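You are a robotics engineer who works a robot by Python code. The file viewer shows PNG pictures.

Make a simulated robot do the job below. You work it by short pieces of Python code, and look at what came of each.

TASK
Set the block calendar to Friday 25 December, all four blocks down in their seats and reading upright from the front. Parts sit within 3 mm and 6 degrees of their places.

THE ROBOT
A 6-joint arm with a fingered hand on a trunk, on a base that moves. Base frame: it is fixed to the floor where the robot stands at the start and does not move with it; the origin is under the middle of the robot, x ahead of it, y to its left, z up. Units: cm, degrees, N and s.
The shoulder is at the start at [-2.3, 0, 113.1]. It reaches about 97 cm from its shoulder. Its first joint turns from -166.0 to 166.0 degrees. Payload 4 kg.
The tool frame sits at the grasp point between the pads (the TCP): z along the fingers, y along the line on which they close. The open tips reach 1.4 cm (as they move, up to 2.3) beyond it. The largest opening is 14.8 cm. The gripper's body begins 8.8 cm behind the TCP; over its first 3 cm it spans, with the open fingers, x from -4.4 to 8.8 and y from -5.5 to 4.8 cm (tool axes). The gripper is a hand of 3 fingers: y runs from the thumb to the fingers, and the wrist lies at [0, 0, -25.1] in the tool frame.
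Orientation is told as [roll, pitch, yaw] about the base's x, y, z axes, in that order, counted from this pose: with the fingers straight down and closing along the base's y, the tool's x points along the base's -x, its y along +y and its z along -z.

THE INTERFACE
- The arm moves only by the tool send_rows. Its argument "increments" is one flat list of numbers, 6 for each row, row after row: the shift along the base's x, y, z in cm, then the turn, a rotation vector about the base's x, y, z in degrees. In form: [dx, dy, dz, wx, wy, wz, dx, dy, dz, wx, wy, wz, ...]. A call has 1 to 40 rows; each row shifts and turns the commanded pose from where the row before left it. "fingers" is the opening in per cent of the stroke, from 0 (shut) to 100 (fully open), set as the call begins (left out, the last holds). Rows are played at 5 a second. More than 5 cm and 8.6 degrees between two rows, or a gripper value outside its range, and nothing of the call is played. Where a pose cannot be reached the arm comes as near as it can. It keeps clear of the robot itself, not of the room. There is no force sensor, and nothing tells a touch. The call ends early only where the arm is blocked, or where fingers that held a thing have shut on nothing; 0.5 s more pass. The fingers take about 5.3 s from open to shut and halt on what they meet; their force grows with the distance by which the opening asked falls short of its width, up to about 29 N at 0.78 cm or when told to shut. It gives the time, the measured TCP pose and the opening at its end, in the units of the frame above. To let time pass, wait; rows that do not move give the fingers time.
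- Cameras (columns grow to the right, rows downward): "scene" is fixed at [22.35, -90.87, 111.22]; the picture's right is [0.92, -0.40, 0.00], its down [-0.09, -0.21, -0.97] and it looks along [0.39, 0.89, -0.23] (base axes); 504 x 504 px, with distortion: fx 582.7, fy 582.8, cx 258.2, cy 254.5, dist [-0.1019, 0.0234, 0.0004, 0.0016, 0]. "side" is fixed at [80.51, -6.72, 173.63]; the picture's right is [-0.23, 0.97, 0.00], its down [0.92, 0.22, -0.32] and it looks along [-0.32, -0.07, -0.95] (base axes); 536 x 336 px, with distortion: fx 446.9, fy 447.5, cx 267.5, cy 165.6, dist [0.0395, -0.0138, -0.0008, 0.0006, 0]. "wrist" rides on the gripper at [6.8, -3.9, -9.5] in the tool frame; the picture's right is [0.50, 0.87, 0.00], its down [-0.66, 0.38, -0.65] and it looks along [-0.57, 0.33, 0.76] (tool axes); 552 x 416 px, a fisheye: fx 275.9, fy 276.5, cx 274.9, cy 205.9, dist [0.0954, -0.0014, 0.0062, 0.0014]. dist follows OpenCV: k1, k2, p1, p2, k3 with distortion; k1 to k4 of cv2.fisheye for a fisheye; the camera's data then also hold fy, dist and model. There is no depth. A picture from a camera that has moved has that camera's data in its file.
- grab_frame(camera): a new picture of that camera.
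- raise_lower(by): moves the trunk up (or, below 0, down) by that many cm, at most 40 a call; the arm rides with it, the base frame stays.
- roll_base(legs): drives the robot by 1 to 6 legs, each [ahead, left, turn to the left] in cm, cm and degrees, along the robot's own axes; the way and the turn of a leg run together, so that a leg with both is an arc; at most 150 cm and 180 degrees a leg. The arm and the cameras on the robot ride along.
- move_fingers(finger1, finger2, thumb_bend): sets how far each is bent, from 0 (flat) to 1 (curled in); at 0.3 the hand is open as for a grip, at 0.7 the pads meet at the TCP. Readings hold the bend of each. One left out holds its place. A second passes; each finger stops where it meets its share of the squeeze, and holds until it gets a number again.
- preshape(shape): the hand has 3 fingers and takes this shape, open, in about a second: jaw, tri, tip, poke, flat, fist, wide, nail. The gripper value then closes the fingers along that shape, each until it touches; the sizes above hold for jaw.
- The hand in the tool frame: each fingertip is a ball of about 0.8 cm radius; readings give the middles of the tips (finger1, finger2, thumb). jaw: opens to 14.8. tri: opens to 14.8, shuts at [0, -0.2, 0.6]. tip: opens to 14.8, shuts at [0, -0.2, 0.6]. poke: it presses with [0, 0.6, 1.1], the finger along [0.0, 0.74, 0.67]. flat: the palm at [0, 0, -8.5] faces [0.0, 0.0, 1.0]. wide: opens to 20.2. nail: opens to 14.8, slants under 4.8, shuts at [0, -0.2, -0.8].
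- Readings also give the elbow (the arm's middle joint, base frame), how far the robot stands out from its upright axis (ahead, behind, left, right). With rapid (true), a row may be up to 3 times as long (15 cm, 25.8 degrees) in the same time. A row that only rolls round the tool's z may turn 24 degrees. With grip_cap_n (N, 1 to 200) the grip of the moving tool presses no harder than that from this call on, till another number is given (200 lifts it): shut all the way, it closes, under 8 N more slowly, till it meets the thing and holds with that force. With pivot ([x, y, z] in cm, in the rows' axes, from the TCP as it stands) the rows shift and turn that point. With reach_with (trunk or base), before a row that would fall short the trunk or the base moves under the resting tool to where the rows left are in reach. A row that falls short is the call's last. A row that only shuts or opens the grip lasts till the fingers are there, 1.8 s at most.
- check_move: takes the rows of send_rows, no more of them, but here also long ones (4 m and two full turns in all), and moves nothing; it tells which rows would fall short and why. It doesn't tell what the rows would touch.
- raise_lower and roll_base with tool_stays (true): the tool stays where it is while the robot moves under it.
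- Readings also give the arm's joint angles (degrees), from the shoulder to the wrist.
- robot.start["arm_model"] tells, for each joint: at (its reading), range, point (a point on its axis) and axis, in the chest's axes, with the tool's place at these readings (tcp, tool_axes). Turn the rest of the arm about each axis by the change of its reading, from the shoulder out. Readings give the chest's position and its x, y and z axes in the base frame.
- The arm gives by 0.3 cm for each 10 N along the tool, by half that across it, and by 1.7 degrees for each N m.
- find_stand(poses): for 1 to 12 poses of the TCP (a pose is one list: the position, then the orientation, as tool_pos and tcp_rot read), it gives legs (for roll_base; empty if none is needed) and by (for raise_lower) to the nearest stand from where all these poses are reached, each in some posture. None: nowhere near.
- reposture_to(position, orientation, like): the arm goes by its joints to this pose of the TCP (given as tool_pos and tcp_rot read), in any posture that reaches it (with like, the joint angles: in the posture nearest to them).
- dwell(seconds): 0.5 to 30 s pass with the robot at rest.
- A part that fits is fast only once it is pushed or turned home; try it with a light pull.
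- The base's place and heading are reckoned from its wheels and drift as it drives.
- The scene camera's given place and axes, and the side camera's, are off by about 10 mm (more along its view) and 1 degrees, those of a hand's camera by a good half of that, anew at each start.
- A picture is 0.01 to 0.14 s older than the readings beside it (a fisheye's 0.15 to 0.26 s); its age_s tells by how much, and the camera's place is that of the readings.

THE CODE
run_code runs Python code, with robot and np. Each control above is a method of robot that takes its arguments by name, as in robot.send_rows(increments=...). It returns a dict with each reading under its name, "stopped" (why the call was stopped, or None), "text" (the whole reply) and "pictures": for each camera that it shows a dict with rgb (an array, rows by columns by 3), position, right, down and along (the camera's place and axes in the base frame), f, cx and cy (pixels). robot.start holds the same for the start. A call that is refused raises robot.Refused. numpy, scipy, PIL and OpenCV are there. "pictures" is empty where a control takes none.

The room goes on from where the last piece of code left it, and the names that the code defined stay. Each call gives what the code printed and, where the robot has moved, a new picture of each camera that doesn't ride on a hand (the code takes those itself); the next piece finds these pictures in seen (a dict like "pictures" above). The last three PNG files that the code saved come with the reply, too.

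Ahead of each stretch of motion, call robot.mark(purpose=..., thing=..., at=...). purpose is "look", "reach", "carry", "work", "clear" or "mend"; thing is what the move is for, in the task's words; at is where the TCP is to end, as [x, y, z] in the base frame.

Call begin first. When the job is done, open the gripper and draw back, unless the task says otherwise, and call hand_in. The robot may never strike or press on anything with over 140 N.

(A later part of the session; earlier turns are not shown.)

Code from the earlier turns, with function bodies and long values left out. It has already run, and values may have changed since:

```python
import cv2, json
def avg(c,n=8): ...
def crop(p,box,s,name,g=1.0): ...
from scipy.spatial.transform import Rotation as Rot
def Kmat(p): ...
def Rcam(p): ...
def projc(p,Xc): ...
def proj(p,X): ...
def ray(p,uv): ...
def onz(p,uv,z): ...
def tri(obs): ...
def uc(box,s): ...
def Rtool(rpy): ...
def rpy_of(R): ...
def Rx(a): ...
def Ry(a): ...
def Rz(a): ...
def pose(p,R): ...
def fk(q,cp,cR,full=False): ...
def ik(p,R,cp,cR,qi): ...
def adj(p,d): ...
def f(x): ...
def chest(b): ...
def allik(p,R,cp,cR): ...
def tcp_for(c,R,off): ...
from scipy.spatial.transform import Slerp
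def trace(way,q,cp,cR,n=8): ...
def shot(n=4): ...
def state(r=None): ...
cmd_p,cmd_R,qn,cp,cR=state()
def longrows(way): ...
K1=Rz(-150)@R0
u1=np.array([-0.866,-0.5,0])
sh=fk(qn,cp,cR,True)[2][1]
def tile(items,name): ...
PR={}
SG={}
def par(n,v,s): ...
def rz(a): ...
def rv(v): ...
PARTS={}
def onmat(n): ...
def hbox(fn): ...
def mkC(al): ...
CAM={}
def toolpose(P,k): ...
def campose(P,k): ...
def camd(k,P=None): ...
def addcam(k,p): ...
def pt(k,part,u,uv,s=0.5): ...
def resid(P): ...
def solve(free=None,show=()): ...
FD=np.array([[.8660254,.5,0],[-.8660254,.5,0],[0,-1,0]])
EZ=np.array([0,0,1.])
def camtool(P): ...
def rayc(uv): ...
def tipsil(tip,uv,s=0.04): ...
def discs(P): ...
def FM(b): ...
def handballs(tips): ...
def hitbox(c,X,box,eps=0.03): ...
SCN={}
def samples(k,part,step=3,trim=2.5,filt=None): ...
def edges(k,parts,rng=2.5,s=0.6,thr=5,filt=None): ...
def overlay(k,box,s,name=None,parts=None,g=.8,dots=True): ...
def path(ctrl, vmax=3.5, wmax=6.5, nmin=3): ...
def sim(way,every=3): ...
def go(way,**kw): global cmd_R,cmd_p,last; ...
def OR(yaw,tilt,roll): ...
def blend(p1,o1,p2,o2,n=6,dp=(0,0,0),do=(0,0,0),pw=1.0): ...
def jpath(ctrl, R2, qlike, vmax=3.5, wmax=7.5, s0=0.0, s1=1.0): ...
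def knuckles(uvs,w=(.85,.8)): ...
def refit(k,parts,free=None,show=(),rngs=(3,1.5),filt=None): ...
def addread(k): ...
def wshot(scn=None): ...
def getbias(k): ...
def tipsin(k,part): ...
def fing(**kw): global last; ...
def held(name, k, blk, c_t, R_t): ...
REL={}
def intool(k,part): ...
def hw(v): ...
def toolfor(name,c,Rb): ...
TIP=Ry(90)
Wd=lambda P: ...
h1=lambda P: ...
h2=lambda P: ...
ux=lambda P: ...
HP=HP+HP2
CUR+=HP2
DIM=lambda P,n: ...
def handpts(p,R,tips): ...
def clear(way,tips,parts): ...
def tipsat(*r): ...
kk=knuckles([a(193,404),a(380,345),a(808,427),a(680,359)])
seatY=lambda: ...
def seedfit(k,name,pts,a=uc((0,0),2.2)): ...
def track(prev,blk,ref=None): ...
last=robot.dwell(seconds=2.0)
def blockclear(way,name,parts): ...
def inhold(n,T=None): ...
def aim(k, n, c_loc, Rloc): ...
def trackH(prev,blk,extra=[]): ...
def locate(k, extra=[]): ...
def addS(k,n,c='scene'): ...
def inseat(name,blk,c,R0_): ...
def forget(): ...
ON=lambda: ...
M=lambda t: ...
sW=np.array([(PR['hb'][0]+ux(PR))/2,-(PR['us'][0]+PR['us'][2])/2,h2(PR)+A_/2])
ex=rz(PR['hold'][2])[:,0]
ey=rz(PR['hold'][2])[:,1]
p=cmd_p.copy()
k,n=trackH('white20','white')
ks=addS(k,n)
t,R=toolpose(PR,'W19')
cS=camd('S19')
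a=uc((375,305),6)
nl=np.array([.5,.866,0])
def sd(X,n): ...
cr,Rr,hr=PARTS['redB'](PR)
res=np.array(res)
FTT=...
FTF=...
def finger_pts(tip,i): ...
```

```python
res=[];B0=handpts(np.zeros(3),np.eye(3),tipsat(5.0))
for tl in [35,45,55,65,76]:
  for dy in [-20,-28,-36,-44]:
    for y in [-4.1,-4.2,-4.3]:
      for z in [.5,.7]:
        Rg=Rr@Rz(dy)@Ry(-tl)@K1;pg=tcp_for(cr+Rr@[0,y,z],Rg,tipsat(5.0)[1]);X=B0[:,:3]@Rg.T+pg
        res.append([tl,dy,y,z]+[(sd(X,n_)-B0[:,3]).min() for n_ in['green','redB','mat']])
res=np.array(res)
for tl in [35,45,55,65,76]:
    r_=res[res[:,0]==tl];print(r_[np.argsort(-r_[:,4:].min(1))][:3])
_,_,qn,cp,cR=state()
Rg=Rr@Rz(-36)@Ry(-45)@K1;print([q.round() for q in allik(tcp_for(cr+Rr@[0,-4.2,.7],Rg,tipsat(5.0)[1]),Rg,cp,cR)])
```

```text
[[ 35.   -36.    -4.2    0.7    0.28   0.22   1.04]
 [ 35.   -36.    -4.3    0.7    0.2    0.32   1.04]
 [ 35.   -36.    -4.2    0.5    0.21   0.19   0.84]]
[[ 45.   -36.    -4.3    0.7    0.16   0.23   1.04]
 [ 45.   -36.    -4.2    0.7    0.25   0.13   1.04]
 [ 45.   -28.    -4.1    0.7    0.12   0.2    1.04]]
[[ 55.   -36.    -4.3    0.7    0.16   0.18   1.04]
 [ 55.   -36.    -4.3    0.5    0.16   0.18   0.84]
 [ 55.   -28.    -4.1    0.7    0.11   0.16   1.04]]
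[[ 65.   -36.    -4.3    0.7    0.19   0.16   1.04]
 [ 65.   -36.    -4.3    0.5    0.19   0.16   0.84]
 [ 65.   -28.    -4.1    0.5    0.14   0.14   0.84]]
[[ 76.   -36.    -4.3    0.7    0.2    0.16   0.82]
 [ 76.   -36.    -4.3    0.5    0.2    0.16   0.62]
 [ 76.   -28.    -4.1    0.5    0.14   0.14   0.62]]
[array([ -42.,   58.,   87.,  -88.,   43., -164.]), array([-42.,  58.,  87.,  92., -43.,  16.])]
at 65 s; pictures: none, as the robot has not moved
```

```python
Rk=Rz(8)@Ry(-4)@K1;tk=cr+Rr@[0,-4.28,.6];pk=tcp_for(tk,Rk,tipsat(5.0)[0]);pre=pk+[0,0,2.6]
clear([(pk,Rk)],tipsat(5.0),CUR)
sl=Slerp([0,1],Rot.from_matrix([cmd_R,Rk]));M=lambda t:sl(t).as_matrix()
way=path([(cmd_p+[0,0,4],M(0)),(cmd_p+[0,3,6.5],M(.08)),([61,-20,90],M(.55)),(pre+[0,-2,4],M(.97)),(pre,Rk)],vmax=3.3,wmax=8);sim(way,0);clear(way,tipsat(5.0),CUR)
chk=robot.check_move(increments=longrows(way))['text'];assert chk.startswith('every'),chk
robot.mark(purpose='clear',thing='day block with the 2',at=[float(v) for v in cmd_p])
go([(cmd_p,cmd_R)],fingers=57)
assert min(np.hypot(*np.array(last['fingertips'])[1:,:2].T))>4
robot.mark(purpose='mend',thing='December month block',at=[float(v) for v in pk])
go(way);forget()
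k=wshot();refit(k,ON(),free=['n'+k],show=['n'+k],rngs=(4,2,1.5));solve(['n'+k,'redB'],show=['redB']);bias=getbias(k);tipsin(k,'redB');overlay(k,(0,0,552,416),2.2,'a.png',dots=False)
```

```text
{'green': (0.55, 'f1'), 'mat': (0.94, 'f1'), 'redB': (0.42, 'f1'), 'table': (1.12, 'th')}
rows 20 max step [4. 3. 4. 1. 2. 4.] min|J5| 31.0 err 0.0
{'green': (1.63, 'f1'), 'redB': (1.56, 'f1'), 'whiteS': (1.27, 'f2')}
t: 65.9
tool_pos: [63.24, -47.23, 84.61]
tcp_rot: [-1.8, -2.9, 118.5]
finger_gap: 8.48
shape: jaw
bend: [0.48, 0.47, 0.47]
fingertips: [[4.21, 2.49, 0.63], [-4.45, 2.53, 0.57], [0.02, -5.11, 0.58]]
joint angles: [25.1, 47.9, 0.0, 81.4, 8.8, 45.7, 120.1]
elbow: [39.65, -36.41, 131.65]
joints allow a turn about the tool's z of: [50.0, -290.0]
trunk travel left (down, up): [-28.0, 3.7]
robot x, y, heading: [11.74, -23.24, -0.3]
stands out: [61.1, 27.4, 35.9, 31.7]
chest position: [6.58, -23.12, 113.44]
chest axes: [[0.992, -0.0071, -0.1264], [0.0072, 1.0, 0.0], [0.1264, -0.0009, 0.992]]
off [ 0.05  0.03 -0.04] [-0.07 -0.    0.2 ]
t: 70.3
tool_pos: [59.74, 3.63, 81.19]
tcp_rot: [1.9, 3.5, -141.9]
finger_gap: 8.51
shape: jaw
bend: [0.47, 0.47, 0.47]
fingertips: [[4.32, 2.53, 0.57], [-4.45, 2.53, 0.57], [0.02, -5.11, 0.58]]
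joint angles: [-28.9, 46.9, 0.0, 91.8, -9.4, 31.5, 88.1]
elbow: [38.58, -8.73, 132.61]
joints allow a turn about the tool's z of: [80.0, -260.0]
trunk travel left (down, up): [-28.0, 3.7]
robot x, y, heading: [11.75, -23.24, -0.3]
stands out: [55.2, 27.4, 37.3, 26.0]
chest position: [6.59, -23.11, 113.44]
chest axes: [[0.9919, -0.0071, -0.1264], [0.0072, 1.0, -0.0001], [0.1264, -0.0009, 0.992]]
off [ 0.2  -0.11 -0.15] [0.1  0.03 0.05]
W22
rms 1.1 217
rms 0.9 249
rms 0.88 248
nW22 [ 0.21 -0.    0.02 -0.16  0.13 -0.11] +- [0.01 0.01 0.02 0.06 0.07 0.03]
rms 0.86 251
redB [63.36  8.54 15.43] +- [0.01 0.01 0.21]
bias [ 0.18 -0.23 -0.03] [-0.26  0.17 -0.1 ]
tips in redB [[ 0.14 -4.57  3.18]
 [-7.95 -7.92  2.7 ]
 [-6.73  0.85  2.65]] half [1.16 3.04 1.16]
at 70 s; pictures: scene, side, a.png
```

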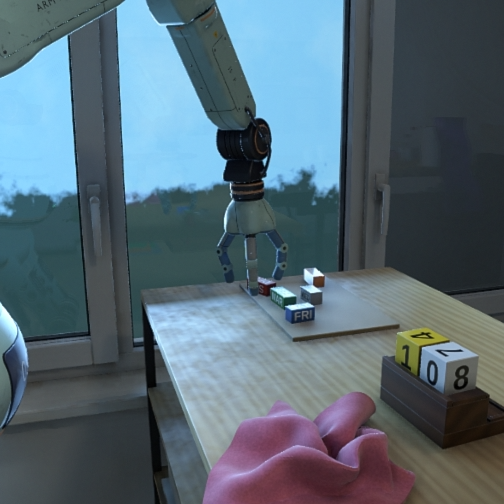

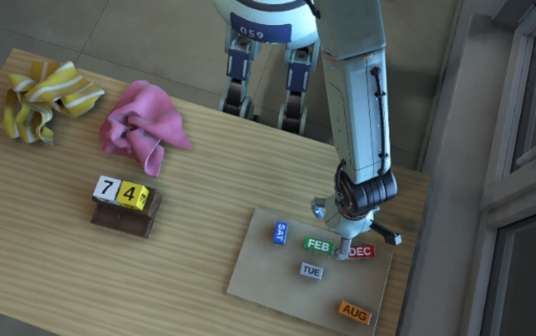

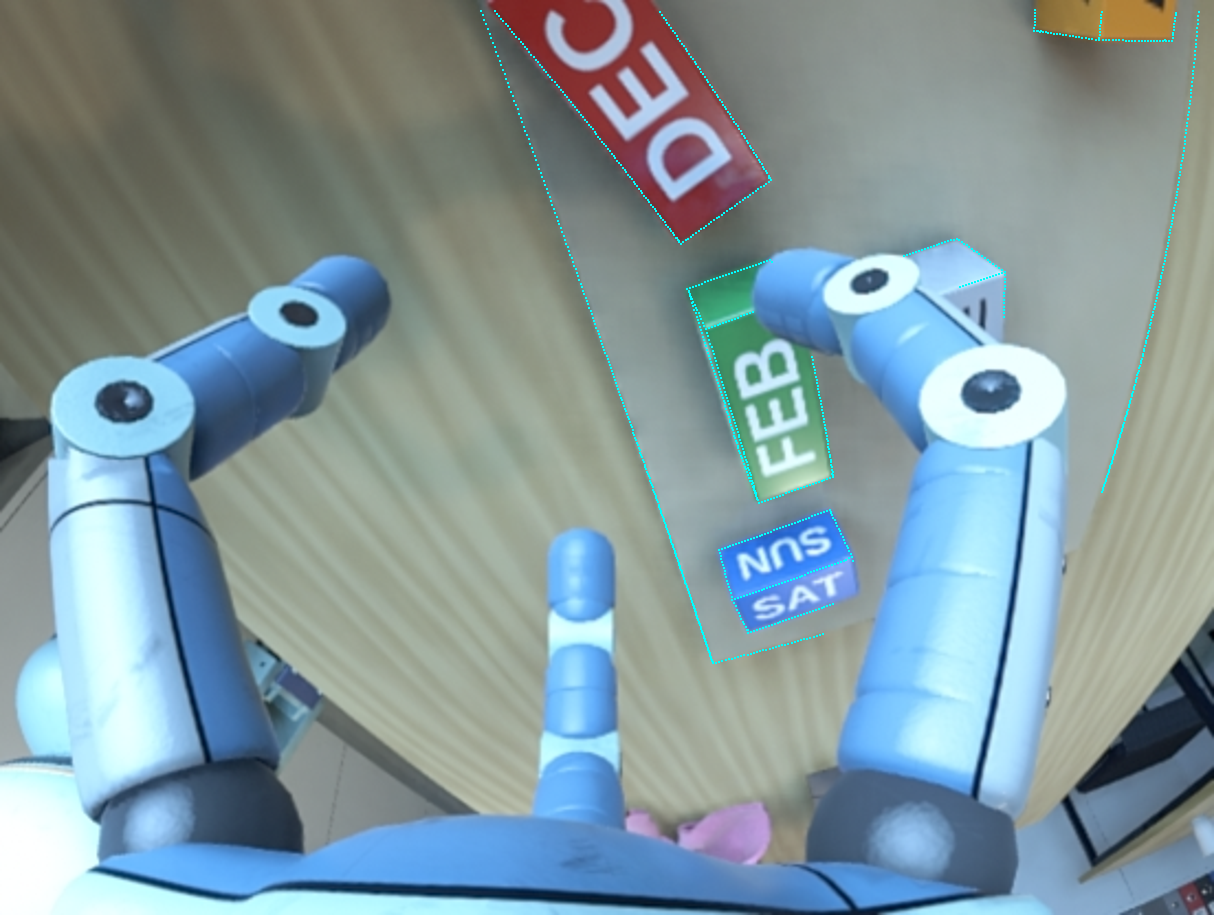

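```python
cr,Rr,hr=PARTS['redB'](PR);p0=cmd_p+Rr@[-.14,.25,-2.6];push=Rr@[-.1,2.35,0]
way=[(p0+EZ*z,cmd_R) for z in [2.1,1.4,.7,.2]]+[(p0+push*t,cmd_R) for t in [.1,.3,.55,.8,.95,1]]
go(way);forget()
k=wshot();refit(k,[n_ for n_ in ON() if n_!='redB'],free=['n'+k],rngs=(4,2,1.5))
par('redC',[*(cr+Rr@[-.05,1.85,0])[:2],PR['redB'][2]-1],np.array([2,2,20.]));PARTS['redC']=onmat('redC');CUR[CUR.index('redB')]='redC';SCN[k]=list(CUR)
overlay(k,(0,0,552,416),2.2,'a.png',dots=False)
addcam('D23',avg('side'));SCN['D23']=list(CUR);overlay('D23',(290,215,400,300),8,'b.png')
```

```text
t: 72.8
tool_pos: [58.79, 6.27, 78.52]
tcp_rot: [1.9, 3.5, -142.0]
finger_gap: 8.53
shape: jaw
bend: [0.47, 0.47, 0.47]
fingertips: [[4.32, 2.53, 0.57], [-4.45, 2.53, 0.57], [0.02, -5.11, 0.58]]
joint angles: [-31.4, 50.8, 0.0, 89.6, -10.6, 30.1, 91.8]
elbow: [38.84, -6.93, 130.45]
joints allow a turn about the tool's z of: [80.0, -260.0]
trunk travel left (down, up): [-28.0, 3.7]
robot x, y, heading: [11.74, -23.24, -0.3]
stands out: [54.3, 27.4, 39.8, 26.0]
chest position: [6.58, -23.12, 113.44]
chest axes: [[0.992, -0.0071, -0.1264], [0.0072, 1.0, 0.0], [0.1264, -0.0009, 0.992]]
off [ 0.17  0.08 -0.22] [ 0.1   0.03 -0.05]
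W23
rms 1.04 113
rms 0.69 109
rms 0.67 110
at 73 s; pictures: scene, side, a.png, b.png
```

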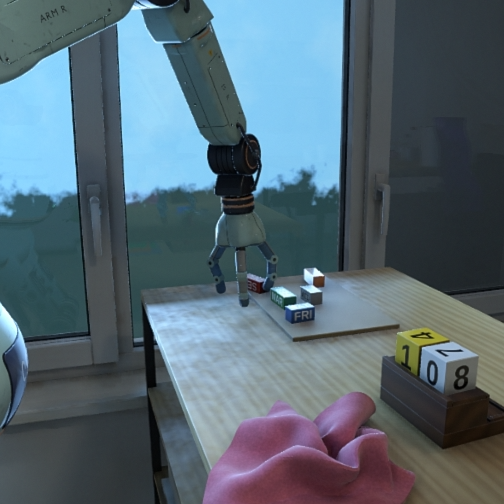

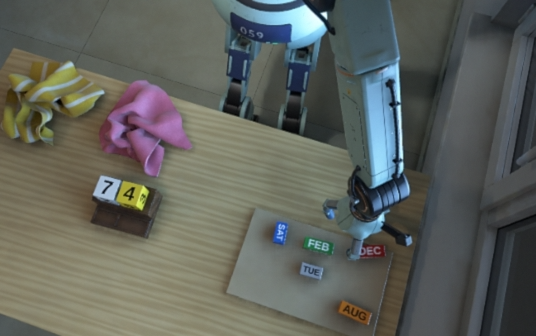

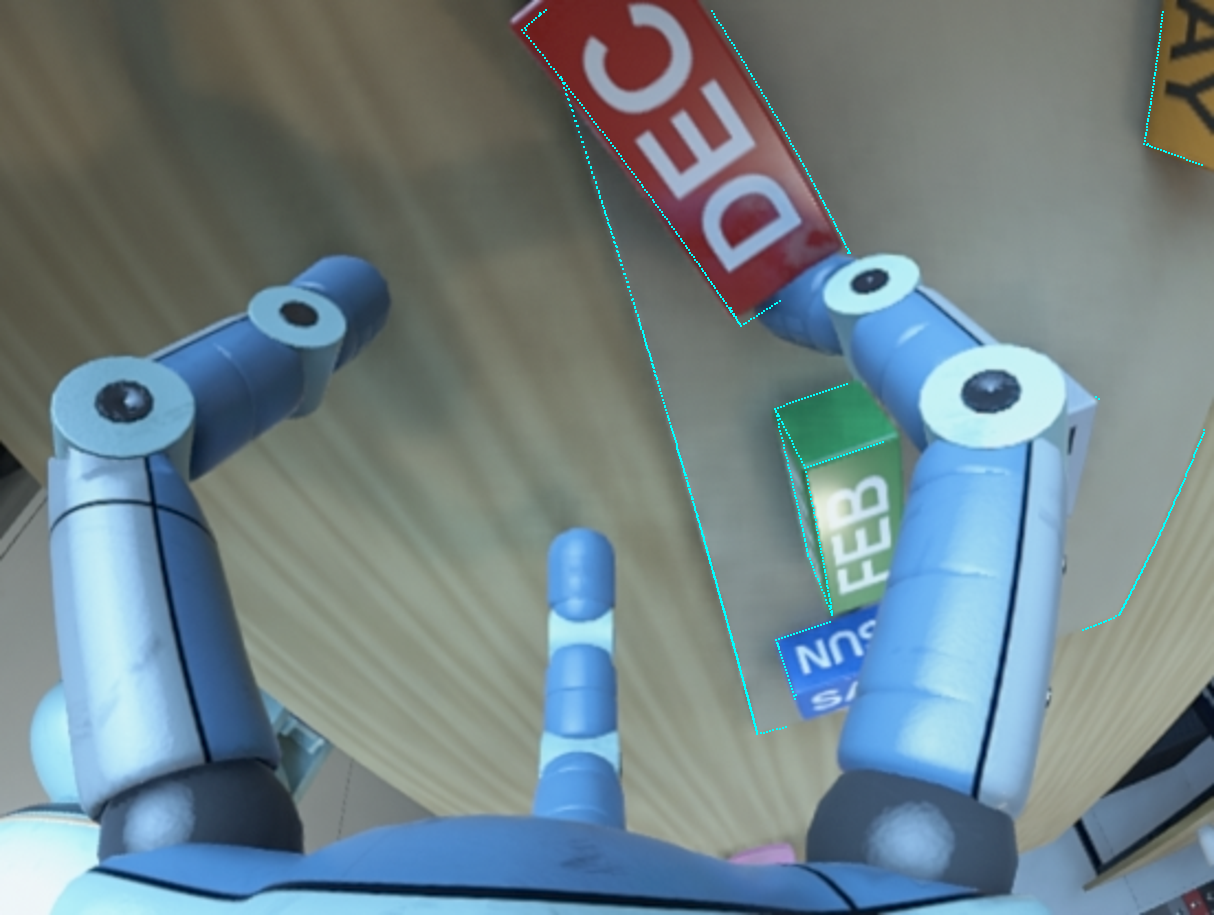

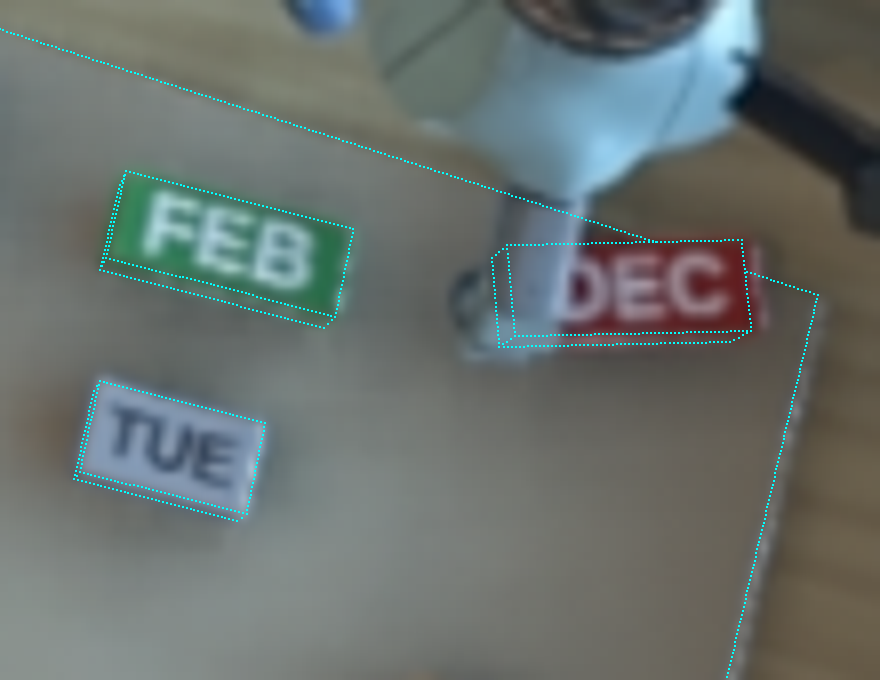

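```python
PR['redC'][:2]+=(Rr@[0,.2,0])[:2];refit(k,['redC'],free=['redC'],show=['redC'],rngs=(3,2,1.5))
cr,Rr,hr=PARTS['redC'](PR)
Rg=Rr@Ry(-75)@K1;pg=tcp_for(cr+Rr@[-.2,0,.3],Rg,2.22*u1+[0,0,.55]);pre=pg+Rr@[-1.5,0,2.6]
clear([(pg+(pre-pg)*t,Rg) for t in np.linspace(0,1,6)],tipsat(4.9),CUR)
way=jpath([cmd_p+[0,-.6,4.5],pre+[-2,-.5,3],pre],Rg,[-40,60,110,26,-75,55],s0=.12,s1=.95,wmax=6);sim(way,2);clear(way,tipsat(5.05),CUR)
chk=robot.check_move(increments=longrows(way))['text'];print(chk)
```

```text
rms 0.66 146
rms 0.68 147
rms 0.66 147
redC [62.71 10.48 14.8 ] +- [0.01 0.01 0.14]
{'green': (1.05, 'f2'), 'mat': (0.2, 'f2'), 'redC': (0.38, 'th'), 'table': (0.9, 'f2')}
0 [58.62  6.09 79.67] [-32.  49.  91. -11.  30.  92.] 0.0
2 [58.67  6.16 82.11] [-31.  44.  98.  -8.  21.  89.] 0.0
4 [58.74  6.62 83.54] [-30.  40. 108.  -2.   5.  84.] 0.0
6 [58.83  7.32 84.45] [-31.  39. 115.   4. -13.  78.] 0.0
8 [58.98  8.13 84.98] [-33.  40. 120.  10. -31.  72.] 0.0
10 [59.27  8.8  85.1 ] [-36.  45. 122.  16. -47.  66.] 0.0
12 [59.72  9.35 84.84] [-39.  51. 122.  21. -62.  62.] 0.0
14 [60.37  9.79 84.12] [-41.  58. 118.  26. -74.  58.] 0.0
16 [61.11 10.05 83.08] [-42.  62. 114.  27. -78.  56.] 0.0
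rows 17 max step [2. 4. 5. 4. 9. 3.] min|J5| 4.0 err 0.0
{'green': (2.01, 'f2'), 'mat': (1.91, 'f1'), 'redC': (0.04, 'f1'), 'table': (2.02, 'f2')}
every row is in reach
fingertips at the last pose, as now bent (base frame): [[63.0, 10.6, 87.7], [62.2, 5.8, 80.4], [60.0, 14.3, 80.4]]
at 73 s; pictures: scene, side
```

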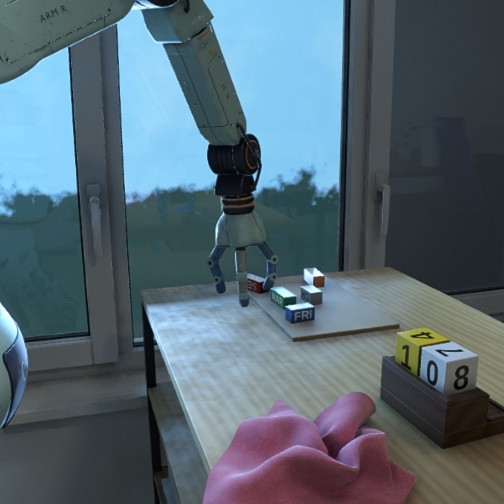

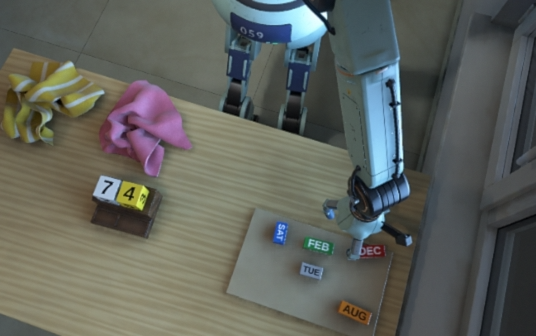

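```python
way=[(cmd_p+Rr@[0,-.35,.35],cmd_R)]+[(p+Rr@[0,-.5,0]*max(0,1-i/5),R) for i,(p,R) in enumerate(way)];clear(way,tipsat(5.05),CUR)
chk=robot.check_move(increments=longrows(way))['text'];assert chk.startswith('every'),chk
robot.mark(purpose='reach',thing='December month block',at=[float(v) for v in pg])
go(way,fingers=55);forget()
k=wshot();refit(k,[n_ for n_ in ON() if n_!='redC'],free=['n'+k],rngs=(4,2,1.5));refit(k,['redC'],free=['n'+k,'redC'],show=['redC']);bias=getbias(k);tipsin(k,'redC');overlay(k,(0,0,552,416),2.2,'a.png',dots=False)
```

```text
{'green': (2.01, 'f2'), 'mat': (1.3, 'f1'), 'redC': (0.2, 'f1'), 'table': (1.47, 'th')}
t: 76.8
tool_pos: [61.11, 10.05, 83.12]
tcp_rot: [61.8, 56.7, -99.2]
finger_gap: 8.09
shape: jaw
bend: [0.48, 0.48, 0.48]
fingertips: [[4.13, 2.42, 0.56], [-4.18, 2.44, 0.59], [0.04, -4.88, 0.6]]
joint angles: [-41.5, 61.8, 0.0, 114.0, 26.9, -78.2, 56.0]
elbow: [37.32, -0.15, 124.11]
joints allow a turn about the tool's z of: [110.0, -220.0]
trunk travel left (down, up): [-28.0, 3.7]
robot x, y, heading: [11.74, -23.24, -0.3]
stands out: [52.2, 27.4, 40.3, 26.0]
chest position: [6.58, -23.12, 113.44]
chest axes: [[0.992, -0.0071, -0.1264], [0.0072, 1.0, 0.0], [0.1263, -0.0009, 0.992]]
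off [-0.   -0.    0.04] [-0.07  0.02  0.16]
W24
rms 1.13 217
rms 0.59 214
rms 0.58 213
rms 0.58 278
rms 0.54 278
redC [62.8  10.54 15.35] +- [0.02 0.02 0.26]
bias [-0.01 -0.   -0.  ] [-0.11  0.11 -0.02]
tips in redC [[ 0.03 -0.07  9.66]
 [-1.86 -4.23  2.72]
 [-1.77  4.22  2.7 ]] half [1.16 3.04 1.16]
at 77 s; pictures: scene, side, a.png
```

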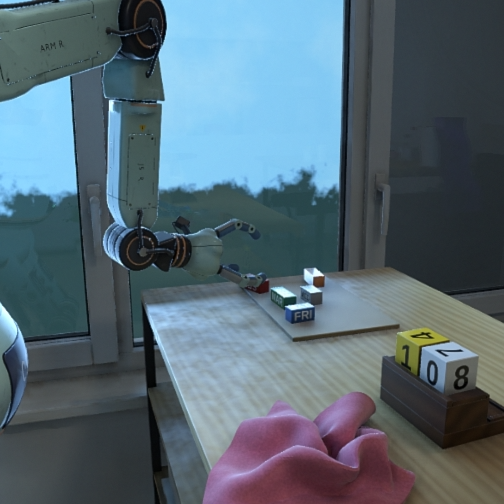

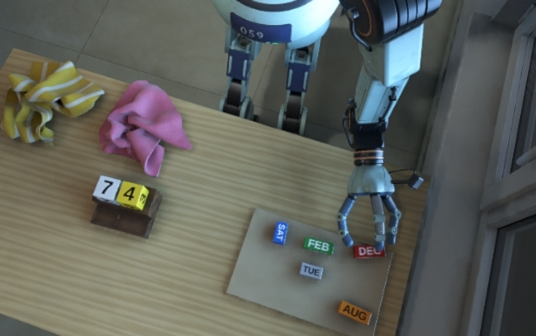

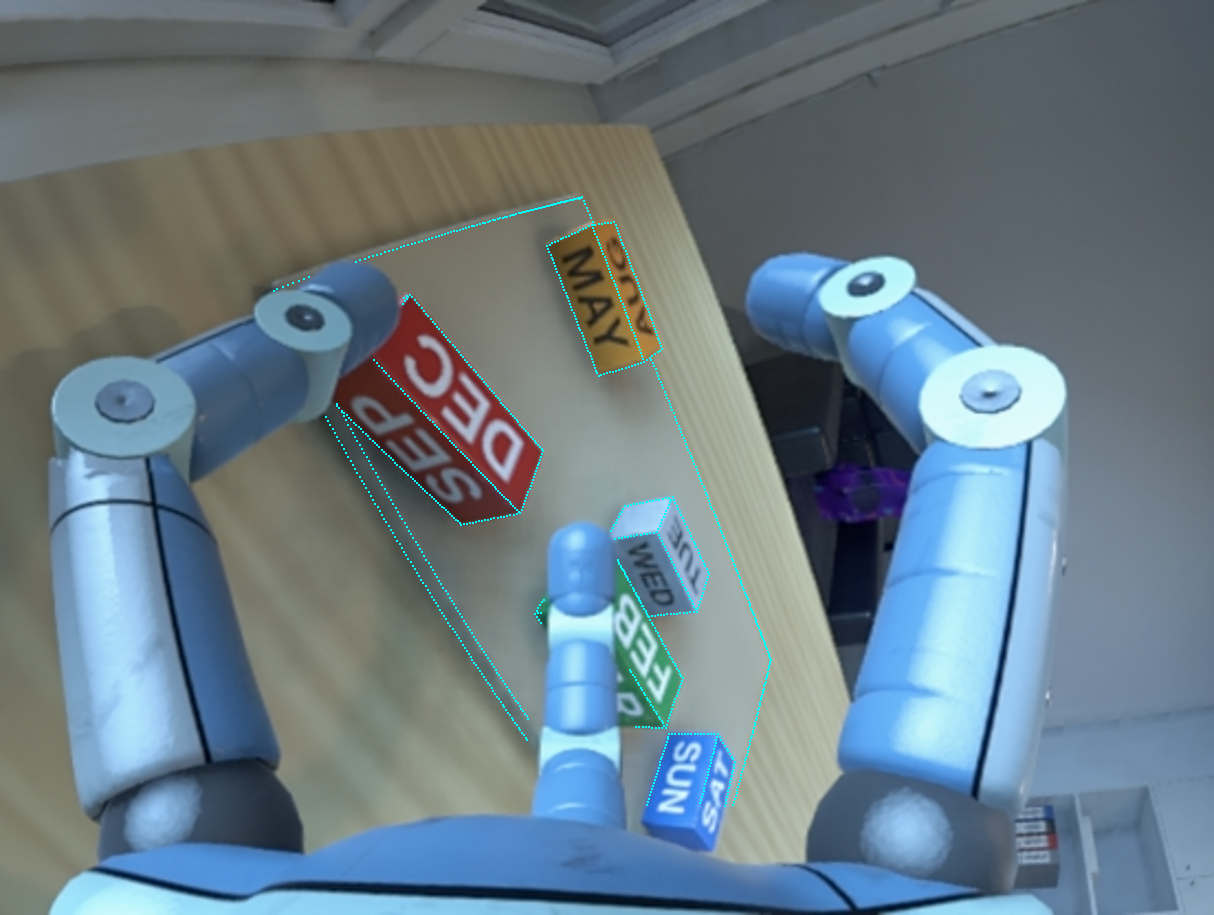

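```python
cr,Rr,hr=PARTS['redC'](PR);p1=cmd_p+Rr@[1.68,0,-2.78]
go(path([(p1+[0,0,1.3],cmd_R),(p1,cmd_R)],vmax=1.1));forget()
k=wshot();refit(k,ON(),free=['n'+k],rngs=(4,2,1.5));tipsin(k,'redC');kR=k
t,R=toolpose(PR,k);tl=(np.array(last['fingertips'])@R.T+t-cr)@Rr
assert np.abs(tl[1:,[0,2]]-[-.15,0]).max()<.25
go([(cmd_p,cmd_R)],fingers=0)
k=wshot();refit(k,[n_ for n_ in ON() if n_!='redC'],free=['n'+k],rngs=(4,2,1.5));n='red'+k[1:]
held(n,k,'redC',*intool(kR,'redC'));refit(k,[n],free=[n],show=[n],rngs=(7,5,3,1.5));tipsin(k,n);overlay(k,(0,0,552,416),2.2,'a.png',dots=False)
print(np.linalg.norm(np.diff(np.array(last['fingertips'])[1:],axis=0)))
```

```text
t: 78.3
tool_pos: [62.89, 10.64, 80.29]
tcp_rot: [61.8, 56.6, -99.2]
finger_gap: 8.07
shape: jaw
bend: [0.48, 0.48, 0.48]
fingertips: [[4.13, 2.42, 0.56], [-4.16, 2.5, 0.57], [0.04, -4.88, 0.6]]
joint angles: [-40.1, 66.3, 0.0, 108.1, 25.7, -76.9, 55.5]
elbow: [38.2, -0.38, 121.14]
joints allow a turn about the tool's z of: [110.0, -220.0]
trunk travel left (down, up): [-28.0, 3.7]
robot x, y, heading: [11.74, -23.24, -0.3]
stands out: [53.9, 27.4, 40.7, 26.0]
chest position: [6.57, -23.12, 113.44]
chest axes: [[0.992, -0.0071, -0.1263], [0.0072, 1.0, 0.0], [0.1263, -0.0009, 0.992]]
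off [ 0.16  0.14 -0.01] [-0.17  0.04  0.16]
W25
rms 1.66 289
rms 1.0 194
rms 0.9 183
tips in redC [[ 1.86 -0.11  6.55]
 [-0.02 -4.34 -0.33]
 [ 0.07  4.15 -0.43]] half [1.16 3.04 1.16]
Traceback (most recent call last):
  File "code58", line 6, in <module>
    assert np.abs(tl[1:,[0,2]]-[-.15,0]).max()<.25
           ^^^^^^^^^^^^^^^^^^^^^^^^^^^^^^^^^^^^^^^
AssertionError
at 78 s; pictures: scene, side
```

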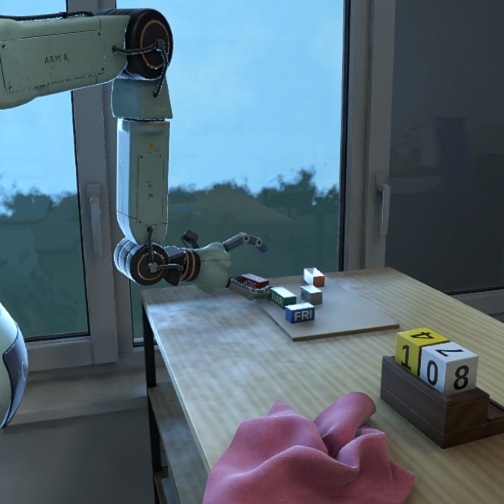

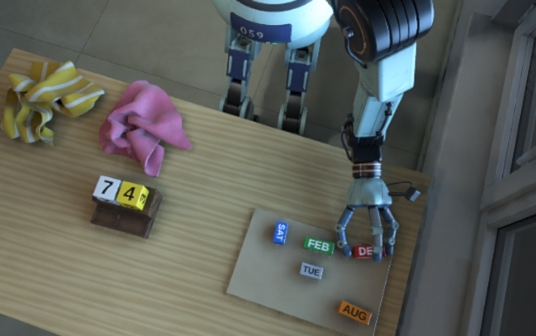

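```python
def locate2(k,parts,rg=.42):
    g=cv2.GaussianBlur(CAM[k]['rgb'].astype(np.float32)**.5,(0,0),.8);gx=cv2.Sobel(g,cv2.CV_32F,1,0);gy=cv2.Sobel(g,cv2.CV_32F,0,1)
    PR['n'+k][:]=0;PR['n'+k][:3]=(np.array(CAM[k]['read']['tool_pos'])-toolpose(PR,k)[0])/2;X=[];N=[]
    for part in parts:
        c,R,h=PARTS[part](PR)
        for u,U,uv,tt in samples(k,part): X.append((U*h)@R.T+c);N.append(np.c_[-tt[:,1],tt[:,0]])
    X=np.concatenate(X);N=np.concatenate(N);p=camd(k);best=(0,0);gr=np.arange(-rg,rg+.01,.06)
    for d in np.array(np.meshgrid(gr,gr,gr)).reshape(3,-1).T:
        uv=proj(p,X-d).astype(np.float32);s=lambda im:cv2.remap(im,uv[:,:1],uv[:,1:],cv2.INTER_LINEAR)[:,0]
        v=np.sqrt(np.linalg.norm(s(gx)*N[:,:1]+s(gy)*N[:,1:],axis=1)).sum()
        if v>best[0]:best=(v,d)
    PR['n'+k][:3]+=best[1];refit(k,parts,free=['n'+k],show=['n'+k],rngs=(2,1.5))
locate2(k,ON());tipsin(k,'redC');overlay(k,(0,0,552,416),2.2,'a.png',dots=False)
```

```text
rms 0.67 318
rms 0.65 317
nW25 [ 0.19  0.03  0.28  0.05 -0.02  0.07] +- [0.01 0.01 0.01 0.04 0.04 0.04]
tips in redC [[ 1.89 -0.12  6.86]
 [ 0.01 -4.34 -0.02]
 [ 0.11  4.15 -0.11]] half [1.16 3.04 1.16]
at 78 s; pictures: a.png
```

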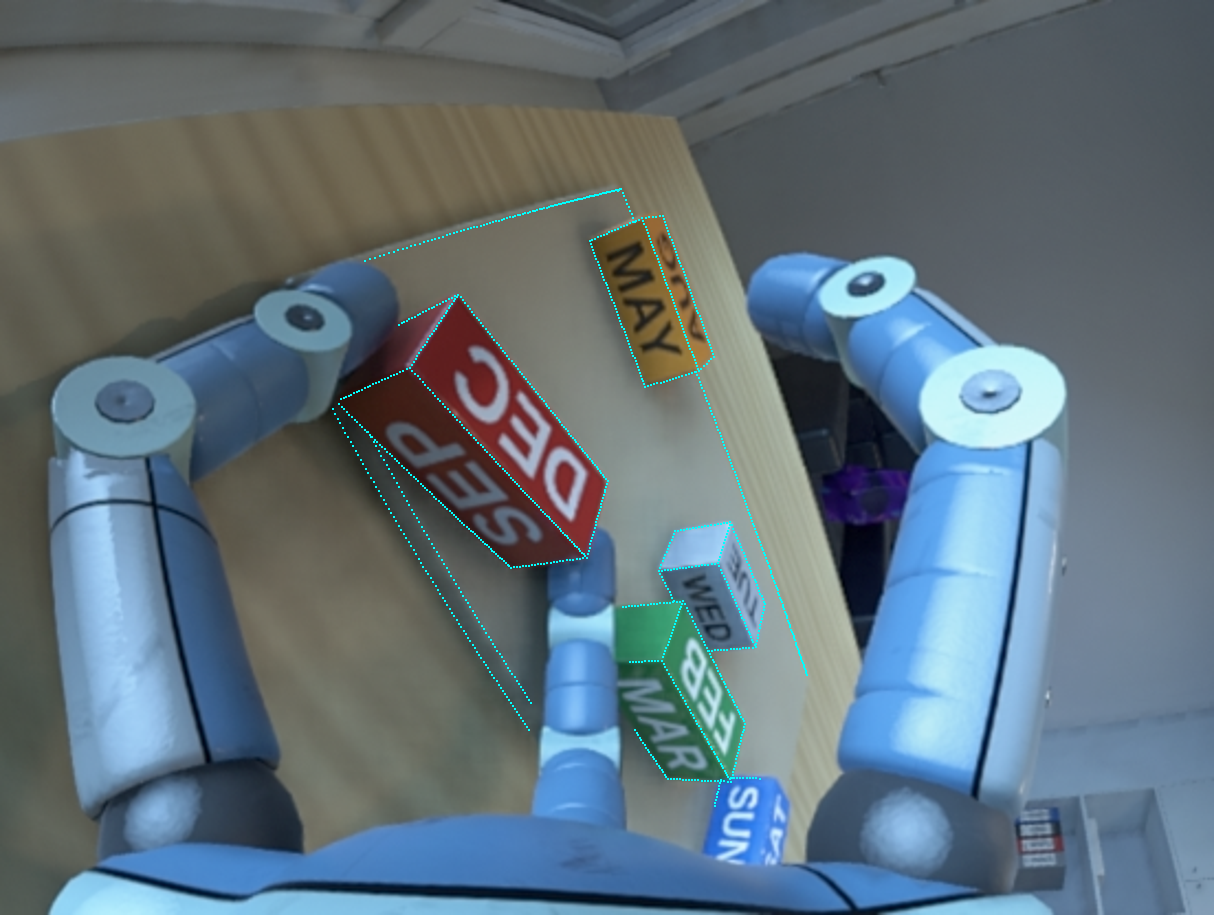

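```python
go([(cmd_p,cmd_R)],fingers=0)
k=wshot();locate2(k,[n_ for n_ in ON() if n_!='redC']);n='red'+k[1:]
held(n,k,'redC',*intool(kR,'redC'));refit(k,[n],free=[n],show=[n],rngs=(7,5,3,1.5));tipsin(k,n);overlay(k,(0,0,552,416),2.2,'a.png',dots=False)
print(np.linalg.norm(np.diff(np.array(last['fingertips'])[1:],axis=0)))
```

```text
t: 82.4
tool_pos: [62.89, 10.63, 80.28]
tcp_rot: [61.7, 56.7, -99.3]
finger_gap: 4.97
shape: jaw
bend: [0.75, 0.53, 0.51]
fingertips: [[-0.2, -0.1, 0.16], [-3.22, 2.16, 0.49], [-0.04, -4.31, 0.64]]
joint angles: [-40.1, 66.3, 0.0, 108.2, 25.7, -76.9, 55.5]
elbow: [38.2, -0.38, 121.14]
joints allow a turn about the tool's z of: [110.0, -220.0]
trunk travel left (down, up): [-28.0, 3.7]
robot x, y, heading: [11.74, -23.24, -0.3]
stands out: [53.2, 27.4, 40.7, 26.0]
chest position: [6.58, -23.12, 113.44]
chest axes: [[0.992, -0.0071, -0.1264], [0.0072, 1.0, 0.0], [0.1264, -0.0009, 0.992]]
off [ 0.16  0.13 -0.02] [-0.06  0.07  0.14]
W26
rms 0.6 495
rms 0.58 492
nW26 [ 0.12  0.03  0.16 -0.03 -0.04  0.07] +- [0.02 0.02 0.02 0.06 0.07 0.07]
rms 0.76 553
rms 0.72 550
rms 0.64 538
rms 0.59 532
red26 [-0.24 -0.03  0.22 -1.57 -2.18  2.53] +- [0.03 0.01 0.04 0.5  0.51 0.32]
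tips in red26 [[ 0.01  0.07  2.4 ]
 [ 0.12 -3.44  1.  ]
 [-0.16  3.72  0.24]] half [1.16 3.04 1.16]
7.210811327444367
at 82 s; pictures: scene, side, a.png
```

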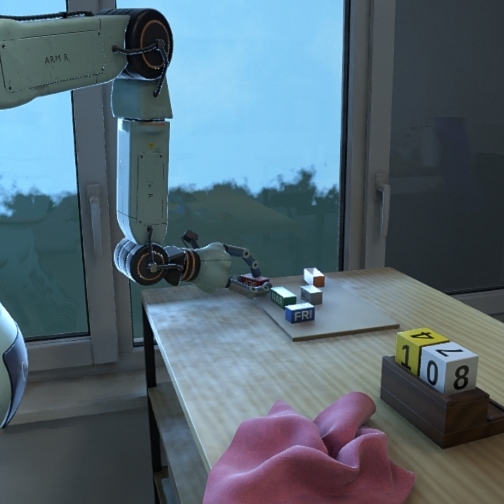

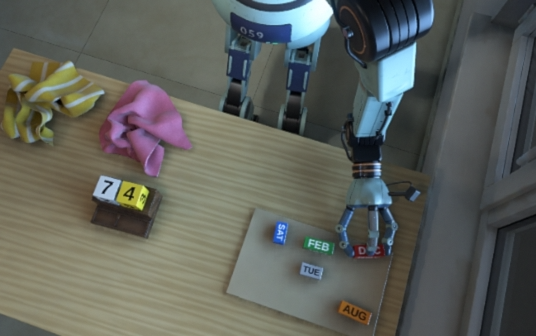

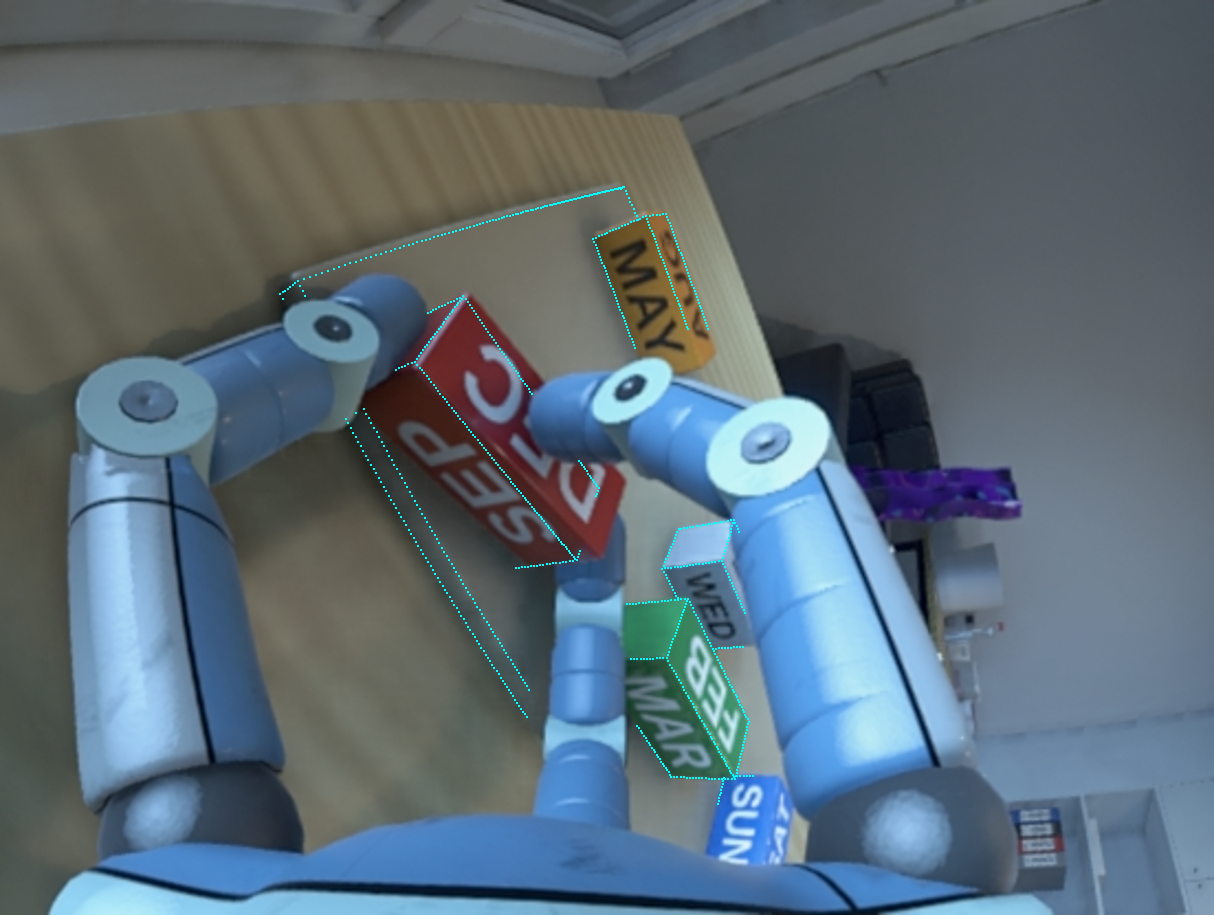

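```python
seedfit(k,n,[((1,1,1),(466,294)),((-1,1,1),(416,362)),((1,-1,1),(626,484)),((-1,-1,1),(601,559)),((-1,-1,-1),(528,567))])
CUR.remove('redC');B_=PR['b'][0]
sR=np.array([(PR['lb'][1]+PR['lf'][0])/2,(PR['le'][3]+PR['le2'][0])/2,h1(PR)+B_/2]);print(sR)
pf,Rf=toolfor(n,hw(sR),rz(PR['hold'][2])@TIP);print(pf,np.linalg.norm(pf-25.1*Rf[:,2]-sh))
robot.mark(purpose='carry',thing='December month block',at=[float(v) for v in pf])
go(path([(cmd_p+[-.2,0,2.5],cmd_R)],vmax=.8));forget()
def track(prev,blk):
    k=wshot();locate2(k,ON());n=blk+k[1:];held(n,k,blk,*REL[prev](PR));refit(k,[n],free=[n],show=[n],rngs=(4,2.5,1.5));tipsin(k,n)
    c,Rb,h=PARTS[n](PR);print(c,Rot.from_matrix(Rb).as_euler('xyz',degrees=True));return k,n
k,n=track(n,'red');overlay(k,(130,100,330,290),5,'a.png')
```

```text
rms 0.55 502
rms 0.6 569
rms 0.57 571
rms 0.55 572
red26 [ 0.25  0.25 -0.02 -3.76  2.09 -3.4 ] +- [0.02 0.01 0.02 0.28 0.29 0.21]
tips in red26 [[ 0.25 -0.13  1.78]
 [ 0.12 -3.49  0.04]
 [ 0.04  3.72  0.01]] half [1.16 3.04 1.16]
[62.81 10.46 78.08] [-3.88 -3.66 14.23]
[7.99 2.49 2.85]
[ 70.44 -40.02  78.7 ] 71.95595722630321
t: 84.1
tool_pos: [62.62, 10.59, 82.68]
tcp_rot: [61.8, 56.7, -99.3]
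finger_gap: 4.96
shape: jaw
bend: [0.75, 0.52, 0.51]
fingertips: [[-0.2, -0.1, 0.16], [-3.52, 2.13, 0.53], [-0.04, -4.31, 0.64]]
joint angles: [-40.6, 62.4, 0.0, 111.2, 26.3, -76.2, 55.1]
elbow: [37.57, -0.68, 123.59]
joints allow a turn about the tool's z of: [110.0, -220.0]
trunk travel left (down, up): [-28.0, 3.7]
robot x, y, heading: [11.74, -23.24, -0.3]
stands out: [52.9, 27.4, 40.8, 26.0]
chest position: [6.58, -23.12, 113.44]
chest axes: [[0.992, -0.0071, -0.1264], [0.0072, 1.0, 0.0], [0.1264, -0.0009, 0.992]]
off [ 0.09  0.09 -0.12] [-0.07  0.02  0.06]
W27
rms 0.62 172
rms 0.57 172
nW27 [ 0.09  0.02 -0.04  0.06  0.    0.05] +- [0.02 0.02 0.02 0.06 0.07 0.07]
rms 0.79 252
rms 0.53 249
rms 0.52 249
red27 [-0.08 -0.08  0.04  0.56 -0.65  1.95] +- [0.02 0.01 0.03 0.29 0.3  0.19]
tips in red27 [[ 0.22 -0.1   1.9 ]
 [ 0.1  -3.63 -0.  ]
 [ 0.01  3.69  0.  ]] half [1.16 3.04 1.16]
[62.62 10.51 80.49] [-1.84 -2.68 13.79]
at 84 s; pictures: scene, side, a.png
```

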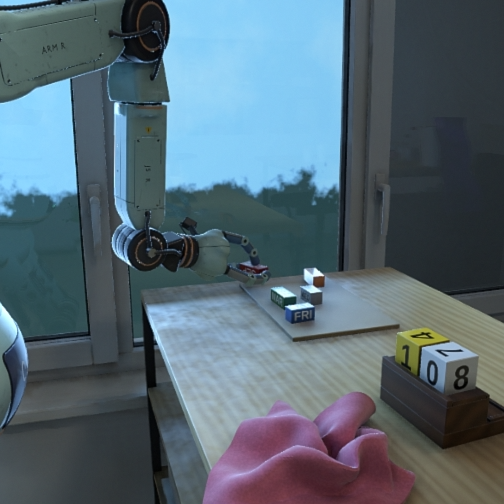

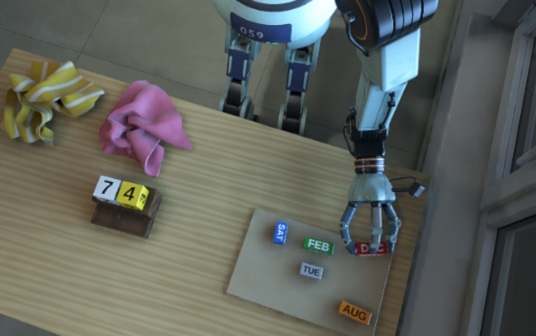

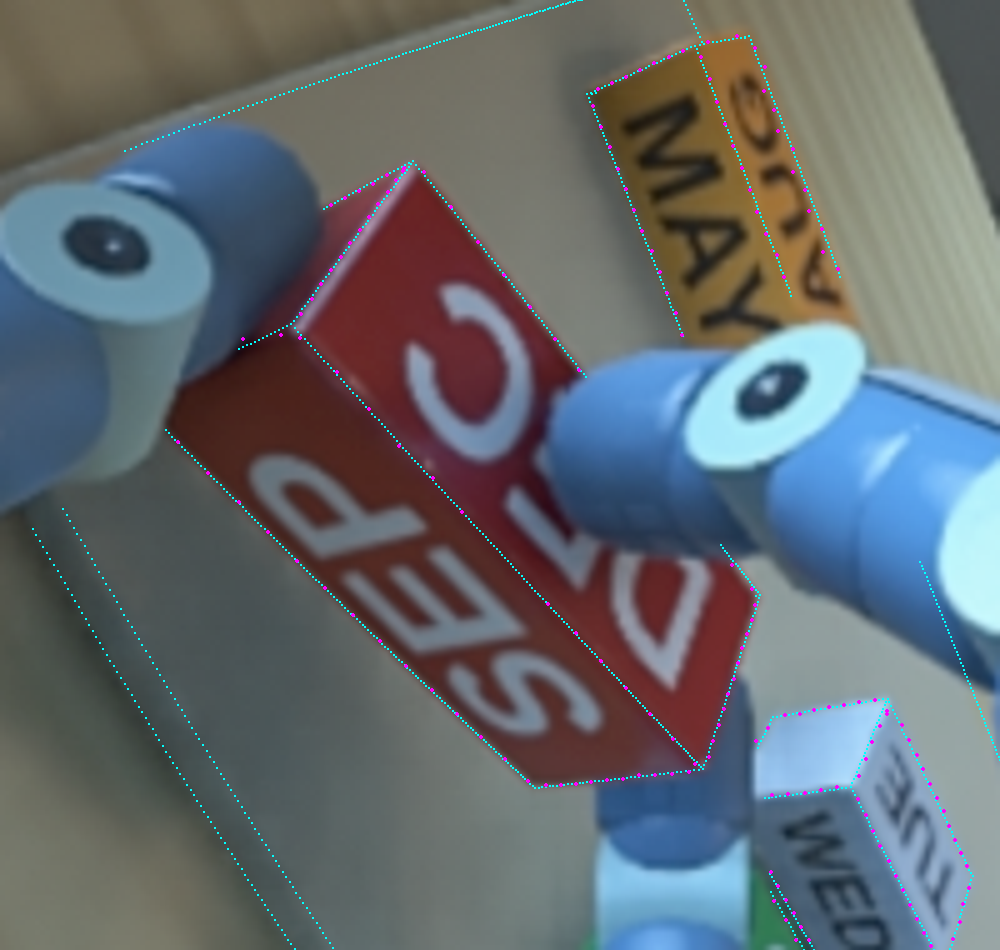

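```python
TR=Ry(-7)@TIP
ph,Rh=toolfor(n,hw(sR+[.6,0,1.6]),rz(PR['hold'][2])@TR);print(ph,np.linalg.norm(ph-25.1*Rh[:,2]-sh))
way=jpath([cmd_p+[0,-.3,5.5],[67,-14,89],ph+[1.2,1,6],ph],Rh,[14,65,50,0,70,48],s0=.05,s1=.9,vmax=2.4,wmax=5.5);sim(way,4);clear(way,last['fingertips'],CUR);blockclear(way,n,CUR)
chk=robot.check_move(increments=longrows(way))['text'];print(chk)
```

```text
[ 71.16 -40.01  80.6 ] 69.0582284571287
0 [62.54 10.39 83.46] [-41.  61. 112.  26. -76.  55.] 0.0
4 [63.57  4.6  87.89] [-33.  44. 122.  22. -53.  54.] 0.0
8 [65.25 -4.52 88.7 ] [-21.  34. 121.  18. -26.  53.] 0.0
12 [ 67.03 -13.68  88.62] [ -9.  33. 112.  13.   1.  51.] 0.0
16 [ 68.9  -22.81  88.12] [ 1. 38. 96.  8. 27. 50.] 0.0
20 [ 70.75 -31.87  86.93] [ 9. 48. 75.  4. 50. 49.] 0.0
24 [ 71.45 -39.34  82.46] [14. 64. 49.  1. 70. 48.] 0.0
26 [ 71.16 -40.01  80.6 ] [14. 67. 47.  1. 70. 48.] 0.0
rows 27 max step [3. 5. 8. 2. 8. 1.] min|J5| 1.0 err 0.0
{'green': (2.22, 'f2'), 'hbase': (1.85, 'f2'), 'hriser': (1.71, 'f2'), 'ufront': (1.62, 'f2'), 'lback': (2.05, 'f2'), 'lfront': (1.61, 'f2'), 'lR': (1.58, 'th'), 'lM': (1.49, 'f2'), 'yelS': (2.48, 'f2'), 'whiteS': (2.06, 'f2')}
block {'hbase': 1.47, 'hriser': 1.65, 'ufront': 1.61, 'uR': 2.07, 'uM': 2.09, 'lback': 1.29, 'lfront': 1.34, 'lR': 1.13, 'lM': 1.13, 'yelS': 2.17, 'whiteS': 2.16}
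every row is in reach
fingertips at the last pose, as now bent (base frame): [[71.0, -40.0, 80.4], [69.0, -43.4, 80.2], [69.3, -36.2, 80.4]]
at 84 s; pictures: scene, side
```

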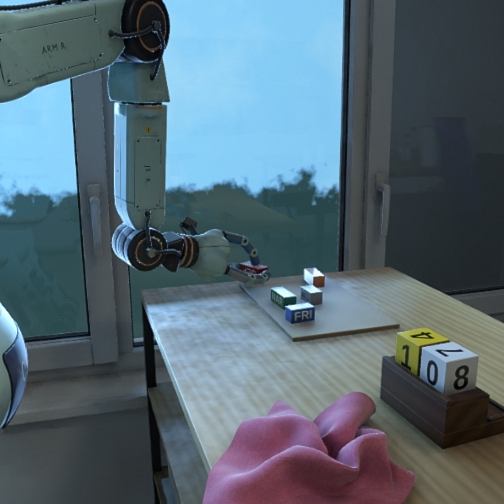

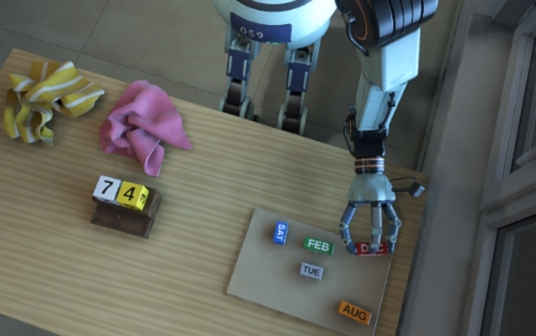

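```python
go(way);forget()
def locate(k,extra=[],rg=.42):
    g=cv2.GaussianBlur(CAM[k]['rgb'].astype(np.float32)**.5,(0,0),.8);gx=cv2.Sobel(g,cv2.CV_32F,1,0);gy=cv2.Sobel(g,cv2.CV_32F,0,1)
    PR['n'+k][:]=0;PR['n'+k][:3]=(np.array(CAM[k]['read']['tool_pos'])-toolpose(PR,k)[0])/2;X=[];N=[]
    for part in HP+extra:
        c,R,h=PARTS[part](PR)
        for u,U,uv,tt in samples(k,part): X.append((U*h)@R.T+c);N.append(np.c_[-tt[:,1],tt[:,0]])
    X=np.concatenate(X);N=np.concatenate(N);p=camd(k);best=(0,0);gr=np.arange(-rg,rg+.01,.06)
    for d in np.array(np.meshgrid(gr,gr,gr)).reshape(3,-1).T:
        uv=proj(p,X-d).astype(np.float32);s=lambda im:cv2.remap(im,uv[:,:1],uv[:,1:],cv2.INTER_LINEAR)[:,0]
        v=np.sqrt(np.linalg.norm(s(gx)*N[:,:1]+s(gy)*N[:,1:],axis=1)).sum()
        if v>best[0]:best=(v,d)
    PR['n'+k][:3]+=best[1]
    for g_ in(1.25,1): edges(k,HP,rng=g_,thr=1.5,s=.9);edges(k,extra,rng=2);solve(['n'+k]+extra)
    print('n'+k,PR['n'+k])
for n_ in['yelS','whiteS']: SG[n_][:]=(.08,.08,.03,.3,.3,1.2);PR[n_][2:5]=0
k,n=trackH(n,'red',['yelS','whiteS']);print(sR);inhold('yelS');inhold('whiteS')
overlay(k,(0,0,552,416),2.2,'a.png',dots=False,g=.6);crop(CAM[k],(130,60,350,300),4.5,'b.png',.5)
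```

```text
t: 89.9
tool_pos: [71.29, -39.96, 80.39]
tcp_rot: [-6.3, -8.4, -152.9]
finger_gap: 4.97
shape: jaw
bend: [0.74, 0.52, 0.51]
fingertips: [[-0.23, -0.08, 0.23], [-3.64, 2.02, 0.54], [-0.04, -4.31, 0.64]]
joint angles: [14.4, 67.2, 0.0, 46.8, 1.1, 69.5, 48.0]
elbow: [45.61, -32.36, 119.59]
joints allow a turn about the tool's z of: [120.0, -220.0]
trunk travel left (down, up): [-28.0, 3.7]
robot x, y, heading: [11.74, -23.24, -0.3]
stands out: [69.6, 27.4, 35.8, 26.0]
chest position: [6.58, -23.12, 113.44]
chest axes: [[0.992, -0.0071, -0.1264], [0.0072, 1.0, 0.0], [0.1264, -0.0009, 0.992]]
off [ 0.13  0.05 -0.21] [-0.03 -0.45  0.31]
W28
rms 1.14 92
rms 0.84 94
rms 0.75 91
red28 [ 0.06 -0.03 -0.12  1.96 -1.31  1.44] +- [0.02 0.01 0.03 0.28 0.31 0.19]
rms 0.74 386
rms 0.69 380
nW28 [ 0.13  0.28  0.3  -0.01 -0.01 -0.11]
tips in red28 [[ 0.32 -0.13  1.8 ]
 [ 0.13 -3.65 -0.12]
 [ 0.16  3.63 -0.18]] half [1.16 3.04 1.16]
red28 in holder [8.72 2.64 4.63] [ 0.8  -5.11 -1.39]
[7.99 2.49 2.85]
yelS in holder [2.95 2.52 7.17] [0.08 0.16 0.07]
whiteS in holder [ 3.04 -2.36  7.19] [-0.4   0.35  0.88]
at 90 s; pictures: scene, side, a.png, b.png
```

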